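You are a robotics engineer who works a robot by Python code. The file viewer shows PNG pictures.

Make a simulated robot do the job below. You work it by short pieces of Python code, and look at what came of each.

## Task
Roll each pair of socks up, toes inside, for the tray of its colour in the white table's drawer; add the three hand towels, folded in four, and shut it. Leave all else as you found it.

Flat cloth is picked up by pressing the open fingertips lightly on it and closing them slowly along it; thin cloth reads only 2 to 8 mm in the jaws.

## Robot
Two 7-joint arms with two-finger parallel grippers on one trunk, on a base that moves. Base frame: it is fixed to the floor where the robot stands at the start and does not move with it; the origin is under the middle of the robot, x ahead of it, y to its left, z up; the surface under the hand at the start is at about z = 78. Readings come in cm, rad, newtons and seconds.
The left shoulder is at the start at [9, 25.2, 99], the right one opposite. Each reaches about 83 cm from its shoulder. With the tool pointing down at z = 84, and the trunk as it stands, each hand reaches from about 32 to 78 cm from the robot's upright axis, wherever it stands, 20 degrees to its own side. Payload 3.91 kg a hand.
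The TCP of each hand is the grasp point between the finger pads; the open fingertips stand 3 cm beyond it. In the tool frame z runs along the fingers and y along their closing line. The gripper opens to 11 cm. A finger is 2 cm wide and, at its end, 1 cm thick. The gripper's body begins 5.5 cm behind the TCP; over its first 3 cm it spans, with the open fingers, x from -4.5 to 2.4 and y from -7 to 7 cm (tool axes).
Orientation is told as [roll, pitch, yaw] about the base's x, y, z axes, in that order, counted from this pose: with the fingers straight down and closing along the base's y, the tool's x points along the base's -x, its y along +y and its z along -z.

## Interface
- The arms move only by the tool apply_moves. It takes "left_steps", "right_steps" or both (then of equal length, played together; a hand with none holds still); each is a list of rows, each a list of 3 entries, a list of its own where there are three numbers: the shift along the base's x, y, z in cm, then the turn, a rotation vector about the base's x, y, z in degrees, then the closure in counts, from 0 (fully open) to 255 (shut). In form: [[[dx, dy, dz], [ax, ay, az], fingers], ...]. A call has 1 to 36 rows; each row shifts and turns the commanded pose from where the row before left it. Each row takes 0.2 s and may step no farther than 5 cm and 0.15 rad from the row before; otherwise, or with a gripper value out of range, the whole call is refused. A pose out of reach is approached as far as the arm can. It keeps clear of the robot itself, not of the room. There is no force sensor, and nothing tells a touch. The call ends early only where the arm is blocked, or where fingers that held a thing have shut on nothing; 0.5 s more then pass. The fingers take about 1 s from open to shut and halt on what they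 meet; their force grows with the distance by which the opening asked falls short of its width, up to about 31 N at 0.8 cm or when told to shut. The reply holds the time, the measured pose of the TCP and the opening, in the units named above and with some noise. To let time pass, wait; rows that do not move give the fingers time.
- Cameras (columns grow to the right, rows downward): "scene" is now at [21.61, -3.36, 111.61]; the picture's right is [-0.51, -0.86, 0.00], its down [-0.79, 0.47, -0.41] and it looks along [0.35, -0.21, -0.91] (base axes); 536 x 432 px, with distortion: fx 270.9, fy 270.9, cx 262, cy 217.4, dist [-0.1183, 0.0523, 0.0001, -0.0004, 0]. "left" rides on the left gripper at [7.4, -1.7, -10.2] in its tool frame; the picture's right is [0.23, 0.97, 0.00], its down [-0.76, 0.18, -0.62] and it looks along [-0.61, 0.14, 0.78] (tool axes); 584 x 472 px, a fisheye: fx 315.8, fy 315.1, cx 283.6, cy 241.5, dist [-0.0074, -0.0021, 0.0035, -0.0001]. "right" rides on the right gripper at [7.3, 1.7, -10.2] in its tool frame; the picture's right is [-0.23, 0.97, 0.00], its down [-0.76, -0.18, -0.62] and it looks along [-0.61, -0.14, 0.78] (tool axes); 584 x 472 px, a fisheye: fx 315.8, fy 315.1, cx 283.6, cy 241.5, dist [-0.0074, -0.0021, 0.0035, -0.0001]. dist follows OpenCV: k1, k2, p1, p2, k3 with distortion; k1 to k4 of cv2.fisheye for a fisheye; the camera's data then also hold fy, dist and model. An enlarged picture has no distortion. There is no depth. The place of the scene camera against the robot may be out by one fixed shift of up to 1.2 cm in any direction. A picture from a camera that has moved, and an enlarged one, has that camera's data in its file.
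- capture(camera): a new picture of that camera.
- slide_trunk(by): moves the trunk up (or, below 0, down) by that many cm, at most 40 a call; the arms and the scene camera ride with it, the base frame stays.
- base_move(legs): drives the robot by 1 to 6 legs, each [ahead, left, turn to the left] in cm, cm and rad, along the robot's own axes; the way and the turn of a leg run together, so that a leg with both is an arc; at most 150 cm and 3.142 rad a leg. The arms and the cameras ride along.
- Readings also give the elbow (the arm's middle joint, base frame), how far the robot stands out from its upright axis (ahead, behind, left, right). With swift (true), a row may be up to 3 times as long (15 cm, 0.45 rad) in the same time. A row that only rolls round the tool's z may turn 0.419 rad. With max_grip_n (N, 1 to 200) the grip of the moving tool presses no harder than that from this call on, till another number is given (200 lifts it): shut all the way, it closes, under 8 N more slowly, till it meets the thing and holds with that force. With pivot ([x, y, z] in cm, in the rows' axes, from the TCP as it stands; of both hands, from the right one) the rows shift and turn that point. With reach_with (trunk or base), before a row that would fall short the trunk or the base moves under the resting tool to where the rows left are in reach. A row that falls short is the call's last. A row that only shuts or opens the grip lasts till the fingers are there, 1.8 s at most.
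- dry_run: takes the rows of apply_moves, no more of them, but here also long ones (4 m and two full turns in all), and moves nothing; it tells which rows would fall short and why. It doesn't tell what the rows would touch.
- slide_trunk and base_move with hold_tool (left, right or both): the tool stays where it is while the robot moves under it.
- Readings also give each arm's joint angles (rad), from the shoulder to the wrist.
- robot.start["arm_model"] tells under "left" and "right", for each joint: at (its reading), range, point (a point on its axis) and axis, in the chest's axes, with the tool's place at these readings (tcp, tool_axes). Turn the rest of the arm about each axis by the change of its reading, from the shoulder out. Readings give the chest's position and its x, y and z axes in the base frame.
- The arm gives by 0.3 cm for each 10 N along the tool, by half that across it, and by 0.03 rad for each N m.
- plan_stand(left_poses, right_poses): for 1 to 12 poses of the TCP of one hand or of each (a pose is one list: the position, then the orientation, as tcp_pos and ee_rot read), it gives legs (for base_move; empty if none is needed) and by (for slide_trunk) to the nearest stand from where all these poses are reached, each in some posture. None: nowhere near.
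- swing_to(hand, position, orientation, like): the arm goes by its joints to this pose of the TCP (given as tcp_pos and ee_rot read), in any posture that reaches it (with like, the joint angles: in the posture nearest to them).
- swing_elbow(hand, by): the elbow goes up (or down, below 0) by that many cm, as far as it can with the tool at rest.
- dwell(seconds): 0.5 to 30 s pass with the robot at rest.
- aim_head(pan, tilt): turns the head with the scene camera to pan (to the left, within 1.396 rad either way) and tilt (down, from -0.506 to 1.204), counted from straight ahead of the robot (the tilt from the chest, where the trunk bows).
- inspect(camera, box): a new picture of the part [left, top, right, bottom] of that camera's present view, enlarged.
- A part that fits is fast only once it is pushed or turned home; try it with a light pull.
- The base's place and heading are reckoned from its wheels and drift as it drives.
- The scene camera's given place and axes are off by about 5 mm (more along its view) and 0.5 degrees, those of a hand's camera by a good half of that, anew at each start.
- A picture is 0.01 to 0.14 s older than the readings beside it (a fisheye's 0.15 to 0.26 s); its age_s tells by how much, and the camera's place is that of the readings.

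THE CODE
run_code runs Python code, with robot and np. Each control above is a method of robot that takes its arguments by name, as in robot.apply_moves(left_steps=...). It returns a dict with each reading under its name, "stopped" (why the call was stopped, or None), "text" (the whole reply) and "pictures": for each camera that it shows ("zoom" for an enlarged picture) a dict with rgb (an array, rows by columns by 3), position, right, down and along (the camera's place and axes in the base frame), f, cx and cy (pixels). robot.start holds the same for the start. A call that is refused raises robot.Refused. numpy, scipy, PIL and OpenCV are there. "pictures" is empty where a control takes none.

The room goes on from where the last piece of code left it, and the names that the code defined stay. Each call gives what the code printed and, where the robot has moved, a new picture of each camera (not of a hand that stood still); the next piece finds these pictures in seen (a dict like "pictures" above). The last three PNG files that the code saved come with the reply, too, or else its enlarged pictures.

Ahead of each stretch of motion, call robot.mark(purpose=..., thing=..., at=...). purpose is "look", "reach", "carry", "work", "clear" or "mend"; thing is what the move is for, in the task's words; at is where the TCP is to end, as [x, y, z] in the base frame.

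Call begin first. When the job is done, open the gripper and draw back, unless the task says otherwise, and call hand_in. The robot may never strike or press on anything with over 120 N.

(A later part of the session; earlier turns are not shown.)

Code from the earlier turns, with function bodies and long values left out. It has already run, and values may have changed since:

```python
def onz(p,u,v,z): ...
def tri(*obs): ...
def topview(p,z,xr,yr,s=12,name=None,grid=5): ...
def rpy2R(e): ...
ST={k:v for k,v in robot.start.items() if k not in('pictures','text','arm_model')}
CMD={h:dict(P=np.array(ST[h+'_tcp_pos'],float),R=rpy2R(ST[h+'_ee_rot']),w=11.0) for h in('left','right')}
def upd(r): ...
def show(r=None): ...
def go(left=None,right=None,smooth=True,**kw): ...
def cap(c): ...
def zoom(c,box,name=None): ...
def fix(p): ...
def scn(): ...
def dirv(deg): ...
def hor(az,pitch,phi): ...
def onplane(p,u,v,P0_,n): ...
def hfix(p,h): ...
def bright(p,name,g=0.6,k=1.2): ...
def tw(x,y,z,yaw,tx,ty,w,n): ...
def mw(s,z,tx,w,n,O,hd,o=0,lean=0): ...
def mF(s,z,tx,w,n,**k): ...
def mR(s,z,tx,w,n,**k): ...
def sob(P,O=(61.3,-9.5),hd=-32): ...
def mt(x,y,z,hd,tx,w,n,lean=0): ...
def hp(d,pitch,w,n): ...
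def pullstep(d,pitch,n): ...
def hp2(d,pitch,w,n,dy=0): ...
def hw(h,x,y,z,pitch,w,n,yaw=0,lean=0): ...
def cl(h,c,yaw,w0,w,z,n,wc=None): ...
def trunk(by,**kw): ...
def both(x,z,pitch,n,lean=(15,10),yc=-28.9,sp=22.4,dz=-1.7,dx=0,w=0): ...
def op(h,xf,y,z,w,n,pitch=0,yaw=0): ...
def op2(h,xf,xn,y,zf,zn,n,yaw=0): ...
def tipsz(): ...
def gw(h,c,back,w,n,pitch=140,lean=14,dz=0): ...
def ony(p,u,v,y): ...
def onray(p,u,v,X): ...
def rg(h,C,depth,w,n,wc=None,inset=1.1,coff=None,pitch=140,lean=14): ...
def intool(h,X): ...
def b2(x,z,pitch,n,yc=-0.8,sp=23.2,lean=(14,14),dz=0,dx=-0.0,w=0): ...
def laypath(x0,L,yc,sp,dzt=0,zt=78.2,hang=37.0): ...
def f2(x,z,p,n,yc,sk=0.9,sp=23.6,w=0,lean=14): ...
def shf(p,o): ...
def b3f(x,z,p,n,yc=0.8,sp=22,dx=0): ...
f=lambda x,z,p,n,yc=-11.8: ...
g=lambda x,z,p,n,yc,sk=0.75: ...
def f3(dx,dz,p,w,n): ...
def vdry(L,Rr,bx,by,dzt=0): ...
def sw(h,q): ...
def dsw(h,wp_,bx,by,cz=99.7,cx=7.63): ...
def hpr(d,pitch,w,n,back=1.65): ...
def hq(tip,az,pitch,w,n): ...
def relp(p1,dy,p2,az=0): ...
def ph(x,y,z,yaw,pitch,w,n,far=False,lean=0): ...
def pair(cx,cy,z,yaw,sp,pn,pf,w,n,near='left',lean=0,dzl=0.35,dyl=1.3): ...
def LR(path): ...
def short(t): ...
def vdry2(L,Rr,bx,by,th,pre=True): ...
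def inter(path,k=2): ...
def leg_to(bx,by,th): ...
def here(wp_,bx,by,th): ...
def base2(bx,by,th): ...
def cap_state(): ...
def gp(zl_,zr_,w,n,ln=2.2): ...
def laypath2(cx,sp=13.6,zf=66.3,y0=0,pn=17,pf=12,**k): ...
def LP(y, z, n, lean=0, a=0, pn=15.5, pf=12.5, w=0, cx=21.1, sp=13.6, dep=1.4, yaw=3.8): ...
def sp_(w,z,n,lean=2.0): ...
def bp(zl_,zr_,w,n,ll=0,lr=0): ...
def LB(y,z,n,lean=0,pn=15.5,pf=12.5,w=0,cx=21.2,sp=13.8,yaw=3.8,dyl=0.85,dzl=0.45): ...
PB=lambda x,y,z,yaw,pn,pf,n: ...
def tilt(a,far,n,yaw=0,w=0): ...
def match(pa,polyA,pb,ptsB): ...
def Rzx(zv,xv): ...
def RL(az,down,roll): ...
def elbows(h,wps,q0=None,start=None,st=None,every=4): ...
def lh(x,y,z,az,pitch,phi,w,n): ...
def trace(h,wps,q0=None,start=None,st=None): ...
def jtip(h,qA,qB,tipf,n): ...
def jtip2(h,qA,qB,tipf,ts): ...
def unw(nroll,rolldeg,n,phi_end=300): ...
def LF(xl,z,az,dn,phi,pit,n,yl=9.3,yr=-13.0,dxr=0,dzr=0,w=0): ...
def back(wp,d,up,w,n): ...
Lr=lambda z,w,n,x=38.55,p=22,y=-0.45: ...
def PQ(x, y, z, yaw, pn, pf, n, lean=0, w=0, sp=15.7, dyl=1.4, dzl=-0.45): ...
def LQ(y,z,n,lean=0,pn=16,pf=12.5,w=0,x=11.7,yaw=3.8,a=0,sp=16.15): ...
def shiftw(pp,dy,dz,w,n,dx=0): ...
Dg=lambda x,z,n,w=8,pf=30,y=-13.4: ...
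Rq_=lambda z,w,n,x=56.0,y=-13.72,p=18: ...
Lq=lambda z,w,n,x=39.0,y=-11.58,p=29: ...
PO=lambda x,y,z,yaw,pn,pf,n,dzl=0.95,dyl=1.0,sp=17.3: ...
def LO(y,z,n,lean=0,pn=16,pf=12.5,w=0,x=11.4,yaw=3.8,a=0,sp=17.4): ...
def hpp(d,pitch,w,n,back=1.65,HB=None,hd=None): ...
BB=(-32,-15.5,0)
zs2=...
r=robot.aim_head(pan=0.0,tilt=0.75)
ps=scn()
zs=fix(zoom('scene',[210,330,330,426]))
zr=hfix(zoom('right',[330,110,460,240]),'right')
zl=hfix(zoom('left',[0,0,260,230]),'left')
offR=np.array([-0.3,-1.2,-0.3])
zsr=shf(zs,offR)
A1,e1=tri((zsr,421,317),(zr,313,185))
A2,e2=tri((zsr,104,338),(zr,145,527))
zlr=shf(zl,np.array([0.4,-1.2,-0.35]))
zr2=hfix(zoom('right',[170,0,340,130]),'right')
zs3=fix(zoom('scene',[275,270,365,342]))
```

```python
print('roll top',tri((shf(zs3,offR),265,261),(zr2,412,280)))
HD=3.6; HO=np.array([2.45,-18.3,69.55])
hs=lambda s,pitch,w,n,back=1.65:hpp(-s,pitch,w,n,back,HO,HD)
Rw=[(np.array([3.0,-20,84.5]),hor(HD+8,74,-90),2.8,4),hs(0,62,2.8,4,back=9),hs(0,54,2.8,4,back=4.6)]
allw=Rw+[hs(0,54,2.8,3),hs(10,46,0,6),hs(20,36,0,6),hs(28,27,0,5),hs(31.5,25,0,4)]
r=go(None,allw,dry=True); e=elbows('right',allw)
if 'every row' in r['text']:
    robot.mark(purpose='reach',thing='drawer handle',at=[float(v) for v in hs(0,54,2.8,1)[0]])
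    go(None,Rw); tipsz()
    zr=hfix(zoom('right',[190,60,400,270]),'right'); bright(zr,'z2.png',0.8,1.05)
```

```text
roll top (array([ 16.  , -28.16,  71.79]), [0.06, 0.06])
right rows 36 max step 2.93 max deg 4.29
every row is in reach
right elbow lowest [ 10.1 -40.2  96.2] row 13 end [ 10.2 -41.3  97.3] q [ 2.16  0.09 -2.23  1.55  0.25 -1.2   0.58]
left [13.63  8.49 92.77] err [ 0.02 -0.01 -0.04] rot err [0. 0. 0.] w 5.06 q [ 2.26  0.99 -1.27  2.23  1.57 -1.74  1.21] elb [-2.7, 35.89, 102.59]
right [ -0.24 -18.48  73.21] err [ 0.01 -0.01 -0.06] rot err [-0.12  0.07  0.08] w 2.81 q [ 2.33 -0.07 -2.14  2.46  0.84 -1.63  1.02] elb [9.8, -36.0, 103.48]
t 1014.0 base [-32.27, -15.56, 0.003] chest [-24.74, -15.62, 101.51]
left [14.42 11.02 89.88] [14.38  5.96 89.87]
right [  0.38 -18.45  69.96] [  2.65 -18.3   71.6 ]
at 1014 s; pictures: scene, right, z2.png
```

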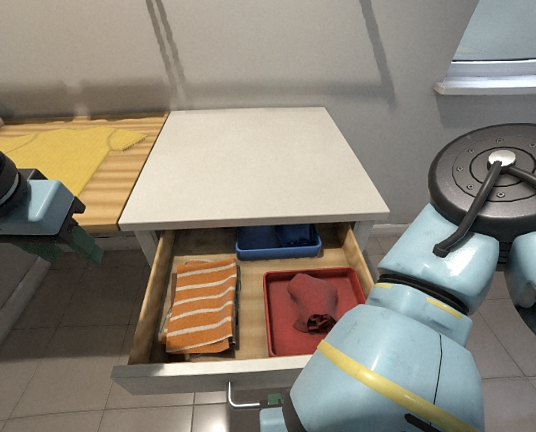

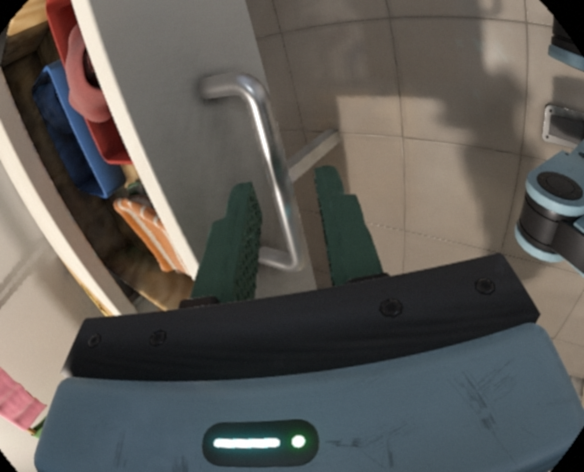

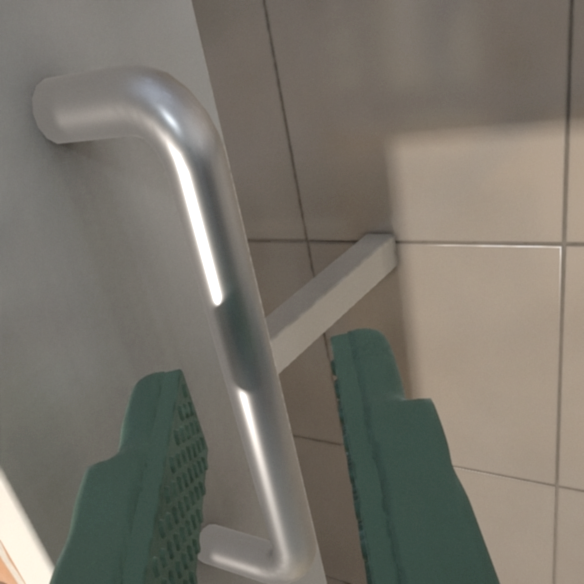

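```python
Rr_=rpy2R(ST['right_ee_rot']);Pr_=np.array(ST['right_tcp_pos'])
X=onplane(zr,248,345,Pr_+4.6*Rr_[:,2],Rr_[:,2]); print(X,intool('right',X),onz(zr,248,345,69.55))
off=intool('right',X)[1]
if abs(off)<0.5:
    HO=HO+Rr_[:,1]*off*0.8
    robot.mark(purpose='reach',thing='drawer handle',at=[float(v) for v in hs(0,54,2.8,1)[0]])
    go(None,[hs(0,54,2.8,3),hs(0,54,0,3),hs(0,54,0,2)])
    if 0.9<ST['right_gripper_width']<1.5:
        robot.mark(purpose='work',thing='drawer: push it shut',at=[float(v) for v in hs(31.4,25,0,1)[0]])
        go(None,[hs(1.2,53,0,2),hs(10,45,0,7),hs(16,39,0,5)]); tipsz()
```

```text
[  2.61 -18.68  69.58] [ 0.38 -0.17  1.6 ] [  2.64 -18.66  69.55]
left [13.64  8.49 92.77] err [ 0.03 -0.01 -0.04] rot err [-0.11  0.   -0.03] w 5.06 q [ 2.26  0.99 -1.27  2.23  1.57 -1.74  1.21] elb [-2.7, 35.89, 102.59]
right [  1.83 -18.34  71.06] err [0.24 0.01 0.1 ] rot err [-0.2  -0.4  -0.04] w 1.17 q [ 2.31 -0.05 -2.2   2.39  0.77 -1.57  0.98] elb [9.99, -36.7, 102.5]
t 1016.2 base [-32.27, -15.56, 0.003] chest [-24.73, -15.62, 101.51]
left [13.52  8.47 92.86] err [-0.09 -0.03  0.05] rot err [-0.   -0.11 -0.  ] w 5.06 q [ 2.26  0.99 -1.27  2.23  1.58 -1.75  1.21] elb [-2.7, 35.9, 102.5]
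right [ 16.62 -17.49  70.71] err [-0.63 -0.12  0.04] rot err [-0.17  0.8   0.19] w 1.19 q [ 2.32  0.07 -2.27  2.07  0.53 -1.41  0.74] elb [10.29, -40.91, 102.3]
t 1019.5 base [-32.27, -15.56, 0.003] chest [-24.81, -15.66, 101.3]
left [14.32 11.   89.97] [14.28  5.94 89.96]
right [ 18.54 -17.37  68.33] [ 19.3  -17.32  69.25]
at 1020 s; pictures: scene, right
```

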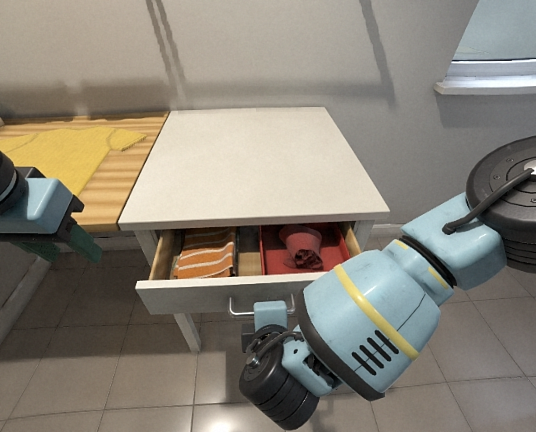

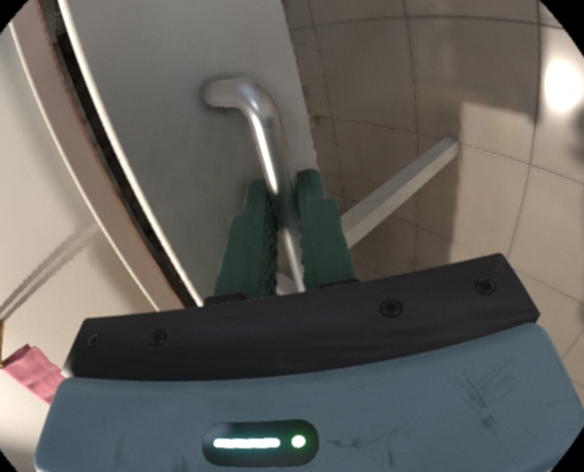

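```python
Rw=[hs(23,32,0,5),hs(28.5,26,0,4),hs(30.8,25,0,3)]
r=go(None,Rw,dry=True)
if 'every row' in r['text']:
    go(None,Rw); tipsz()
    zs=fix(zoom('scene',[110,195,230,291])); bright(zs,'z1.png',0.7,1.05)
    pl=hfix(cap('left'),'left'); bright(pl,'l.png',0.7,1.1)
```

```text
right rows 12 max step 1.48 max deg 1.5
every row is in reach
left [13.54  8.46 92.82] err [-0.07 -0.04  0.01] rot err [0. 0. 0.] w 5.06 q [ 2.26  0.99 -1.27  2.23  1.57 -1.75  1.21] elb [-2.7, 35.9, 102.5]
right [ 31.24 -16.64  70.26] err [-0.57 -0.19 -0.07] rot err [-0.22  0.76 -0.21] w 1.17 q [ 2.13  0.13 -2.18  1.6   0.23 -1.24  0.53] elb [10.1, -42.5, 96.32]
t 1022.3 base [-32.27, -15.56, 0.003] chest [-24.81, -15.65, 101.41]
left [14.33 10.99 89.93] [14.29  5.93 89.92]
right [ 33.68 -16.5   68.43] [ 34.19 -16.47  69.48]
at 1023 s; pictures: scene, right, z1.png, l.png
```

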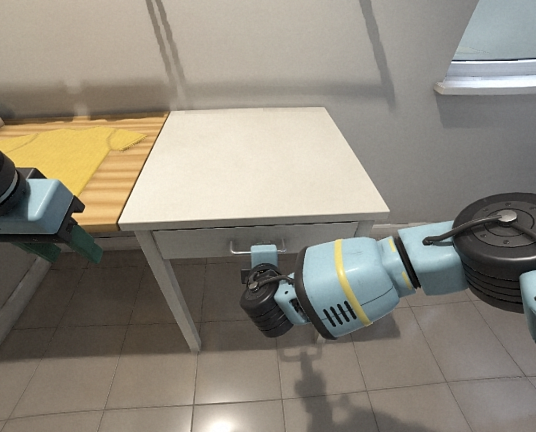

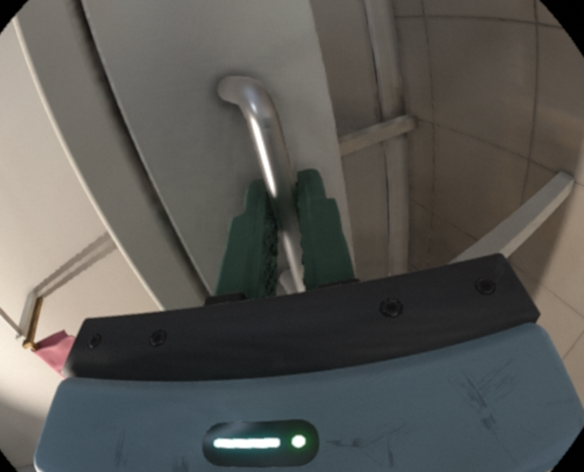

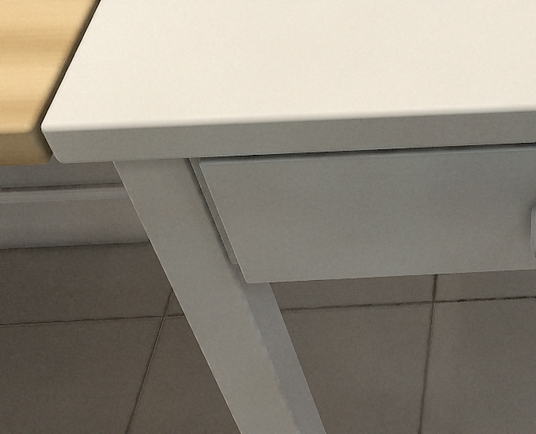

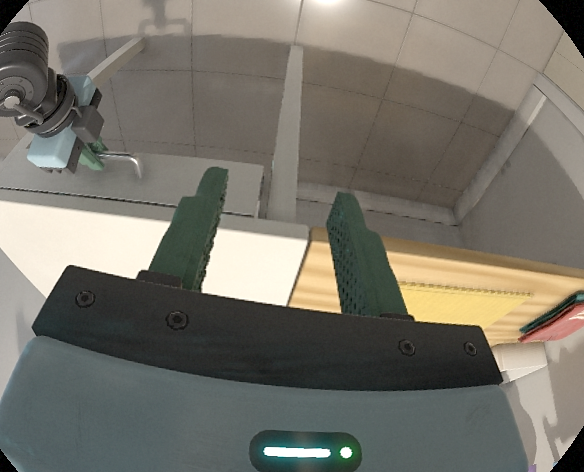

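```python
for s_ in (32.3,32.7,33.1):
    go(None,[hs(s_,25,0,3 if s_<32.5 else 1)],quiet=True)
    P=np.array(ST['right_tcp_pos']); er=(P-CMD['right']['P'])@dirv(HD); print(s_,P,round(er,2),ST['right_gripper_width'],ST['chest position'])
    if er<-0.85: break
zs=fix(zoom('scene',[110,195,230,291])); bright(zs,'z1.png',0.7,1.05)
zl=hfix(zoom('left',[220,140,330,240]),'left'); bright(zl,'z2.png',0.7,1.1)
```

```text
32.3 [ 32.73 -16.56  70.23] -0.59 1.17 [-24.83, -15.65, 101.41]
32.7 [ 32.85 -16.56  70.24] -0.87 1.17 [-24.93, -15.68, 101.49]
at 1025 s; pictures: scene, right, z1.png, z2.png
```

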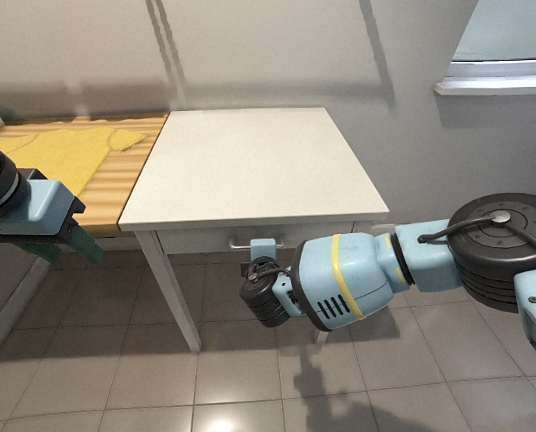

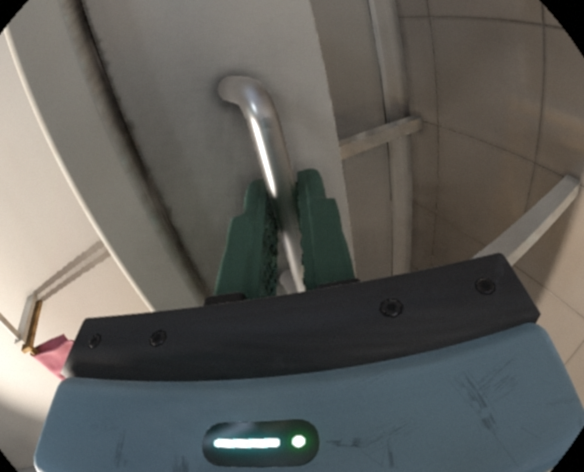

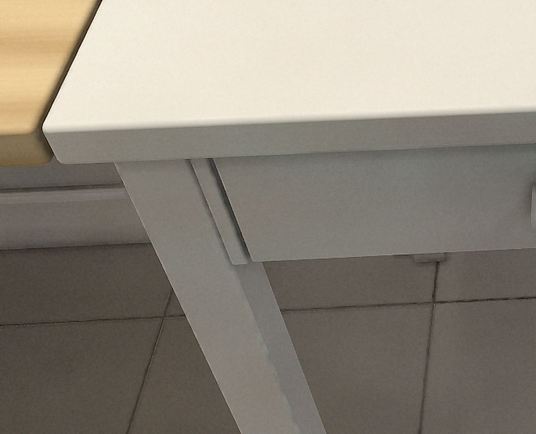

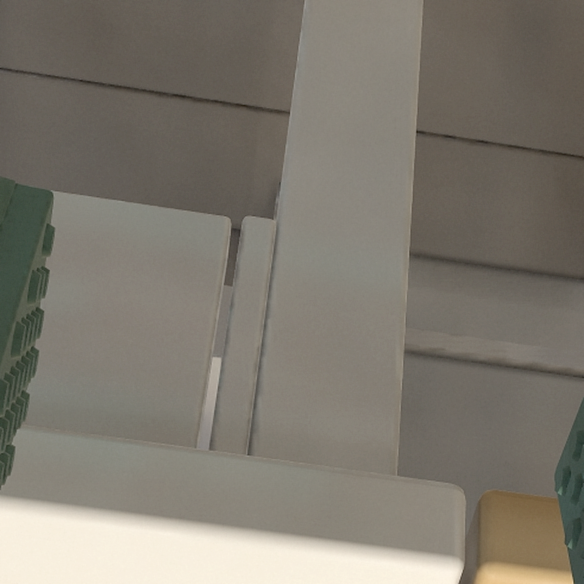

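```python
Rw=[hs(31.95,25,0,1),hs(31.85,25,3.0,3),hs(31.85,25,3.0,1),hs(31.85,25,3.0,3,back=7),hs(31.85,32,9,5,back=18)]
r=go(None,Rw,dry=True); e=elbows('right',Rw)
if 'every row' in r['text']:
    robot.mark(purpose='clear',thing='drawer handle',at=[float(v) for v in Rw[-1][0]])
    go(None,Rw); tipsz()
    zs=fix(zoom('scene',[110,180,300,300])); bright(zs,'z1.png',0.7,1.05)
    zl=hfix(zoom('left',[220,140,330,240]),'left'); bright(zl,'z2.png',0.7,1.1)
    zs2=fix(zoom('scene',[0,100,200,260])); bright(zs2,'z3.png',0.9,1.0)
```

```text
right rows 13 max step 2.46 max deg 1.4
every row is in reach
right elbow lowest [  9.9 -41.9  96.3] row 0 end [  9.8 -45.1 102.8] q [ 2.31  0.21 -2.05  2.13  0.48 -1.56  0.53]
left [13.6   8.52 92.79] err [-0.01  0.02 -0.02] rot err [-0.11  0.   -0.03] w 5.06 q [ 2.26  0.99 -1.27  2.23  1.58 -1.75  1.21] elb [-2.71, 35.91, 102.51]
right [ 19.07 -17.25  79.22] err [-0.04  0.    0.05] rot err [-0.28 -0.12  0.19] w 9.04 q [ 2.31  0.21 -2.04  2.14  0.48 -1.57  0.52] elb [10.01, -45.2, 102.71]
t 1027.9 base [-32.27, -15.56, 0.003] chest [-24.73, -15.62, 101.28]
left [14.39 11.04 89.89] [14.35  5.98 89.89]
right [ 19.23 -17.27  73.8 ] [ 23.99 -16.91  81.47]
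at 1028 s; pictures: scene, right, z1.png, z2.png, z3.png
```

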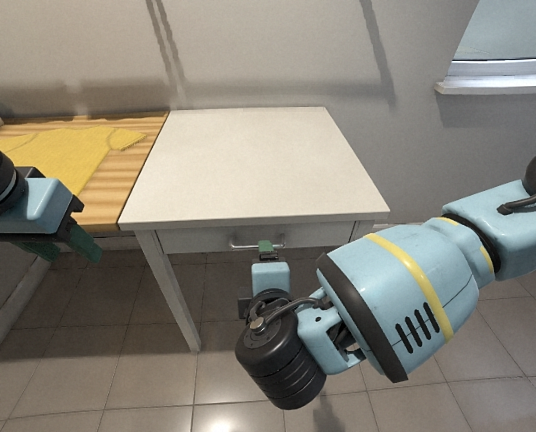

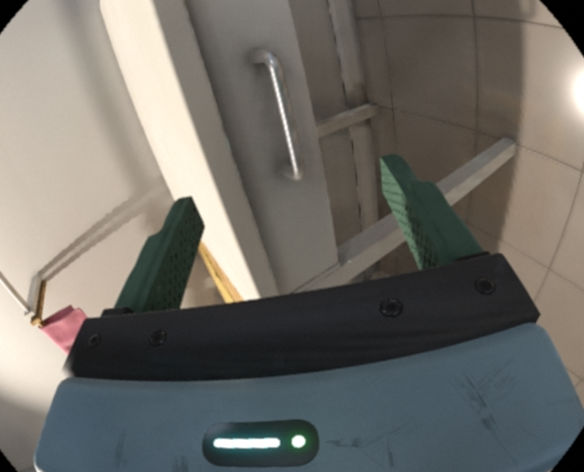

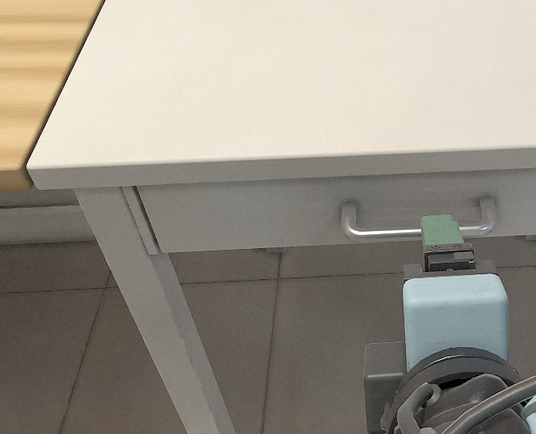

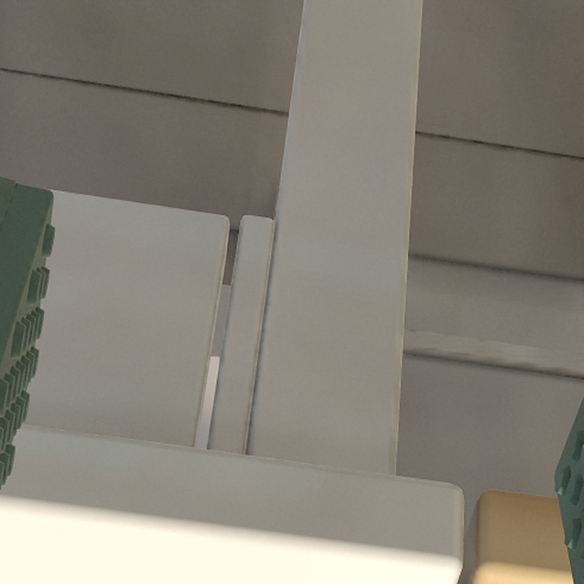

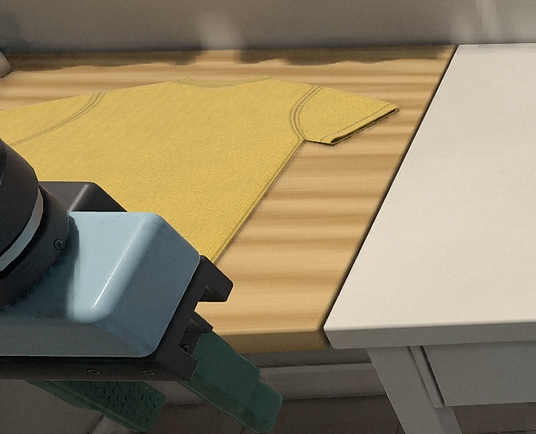

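Request:
hand_in()

```text
Handed in.
```

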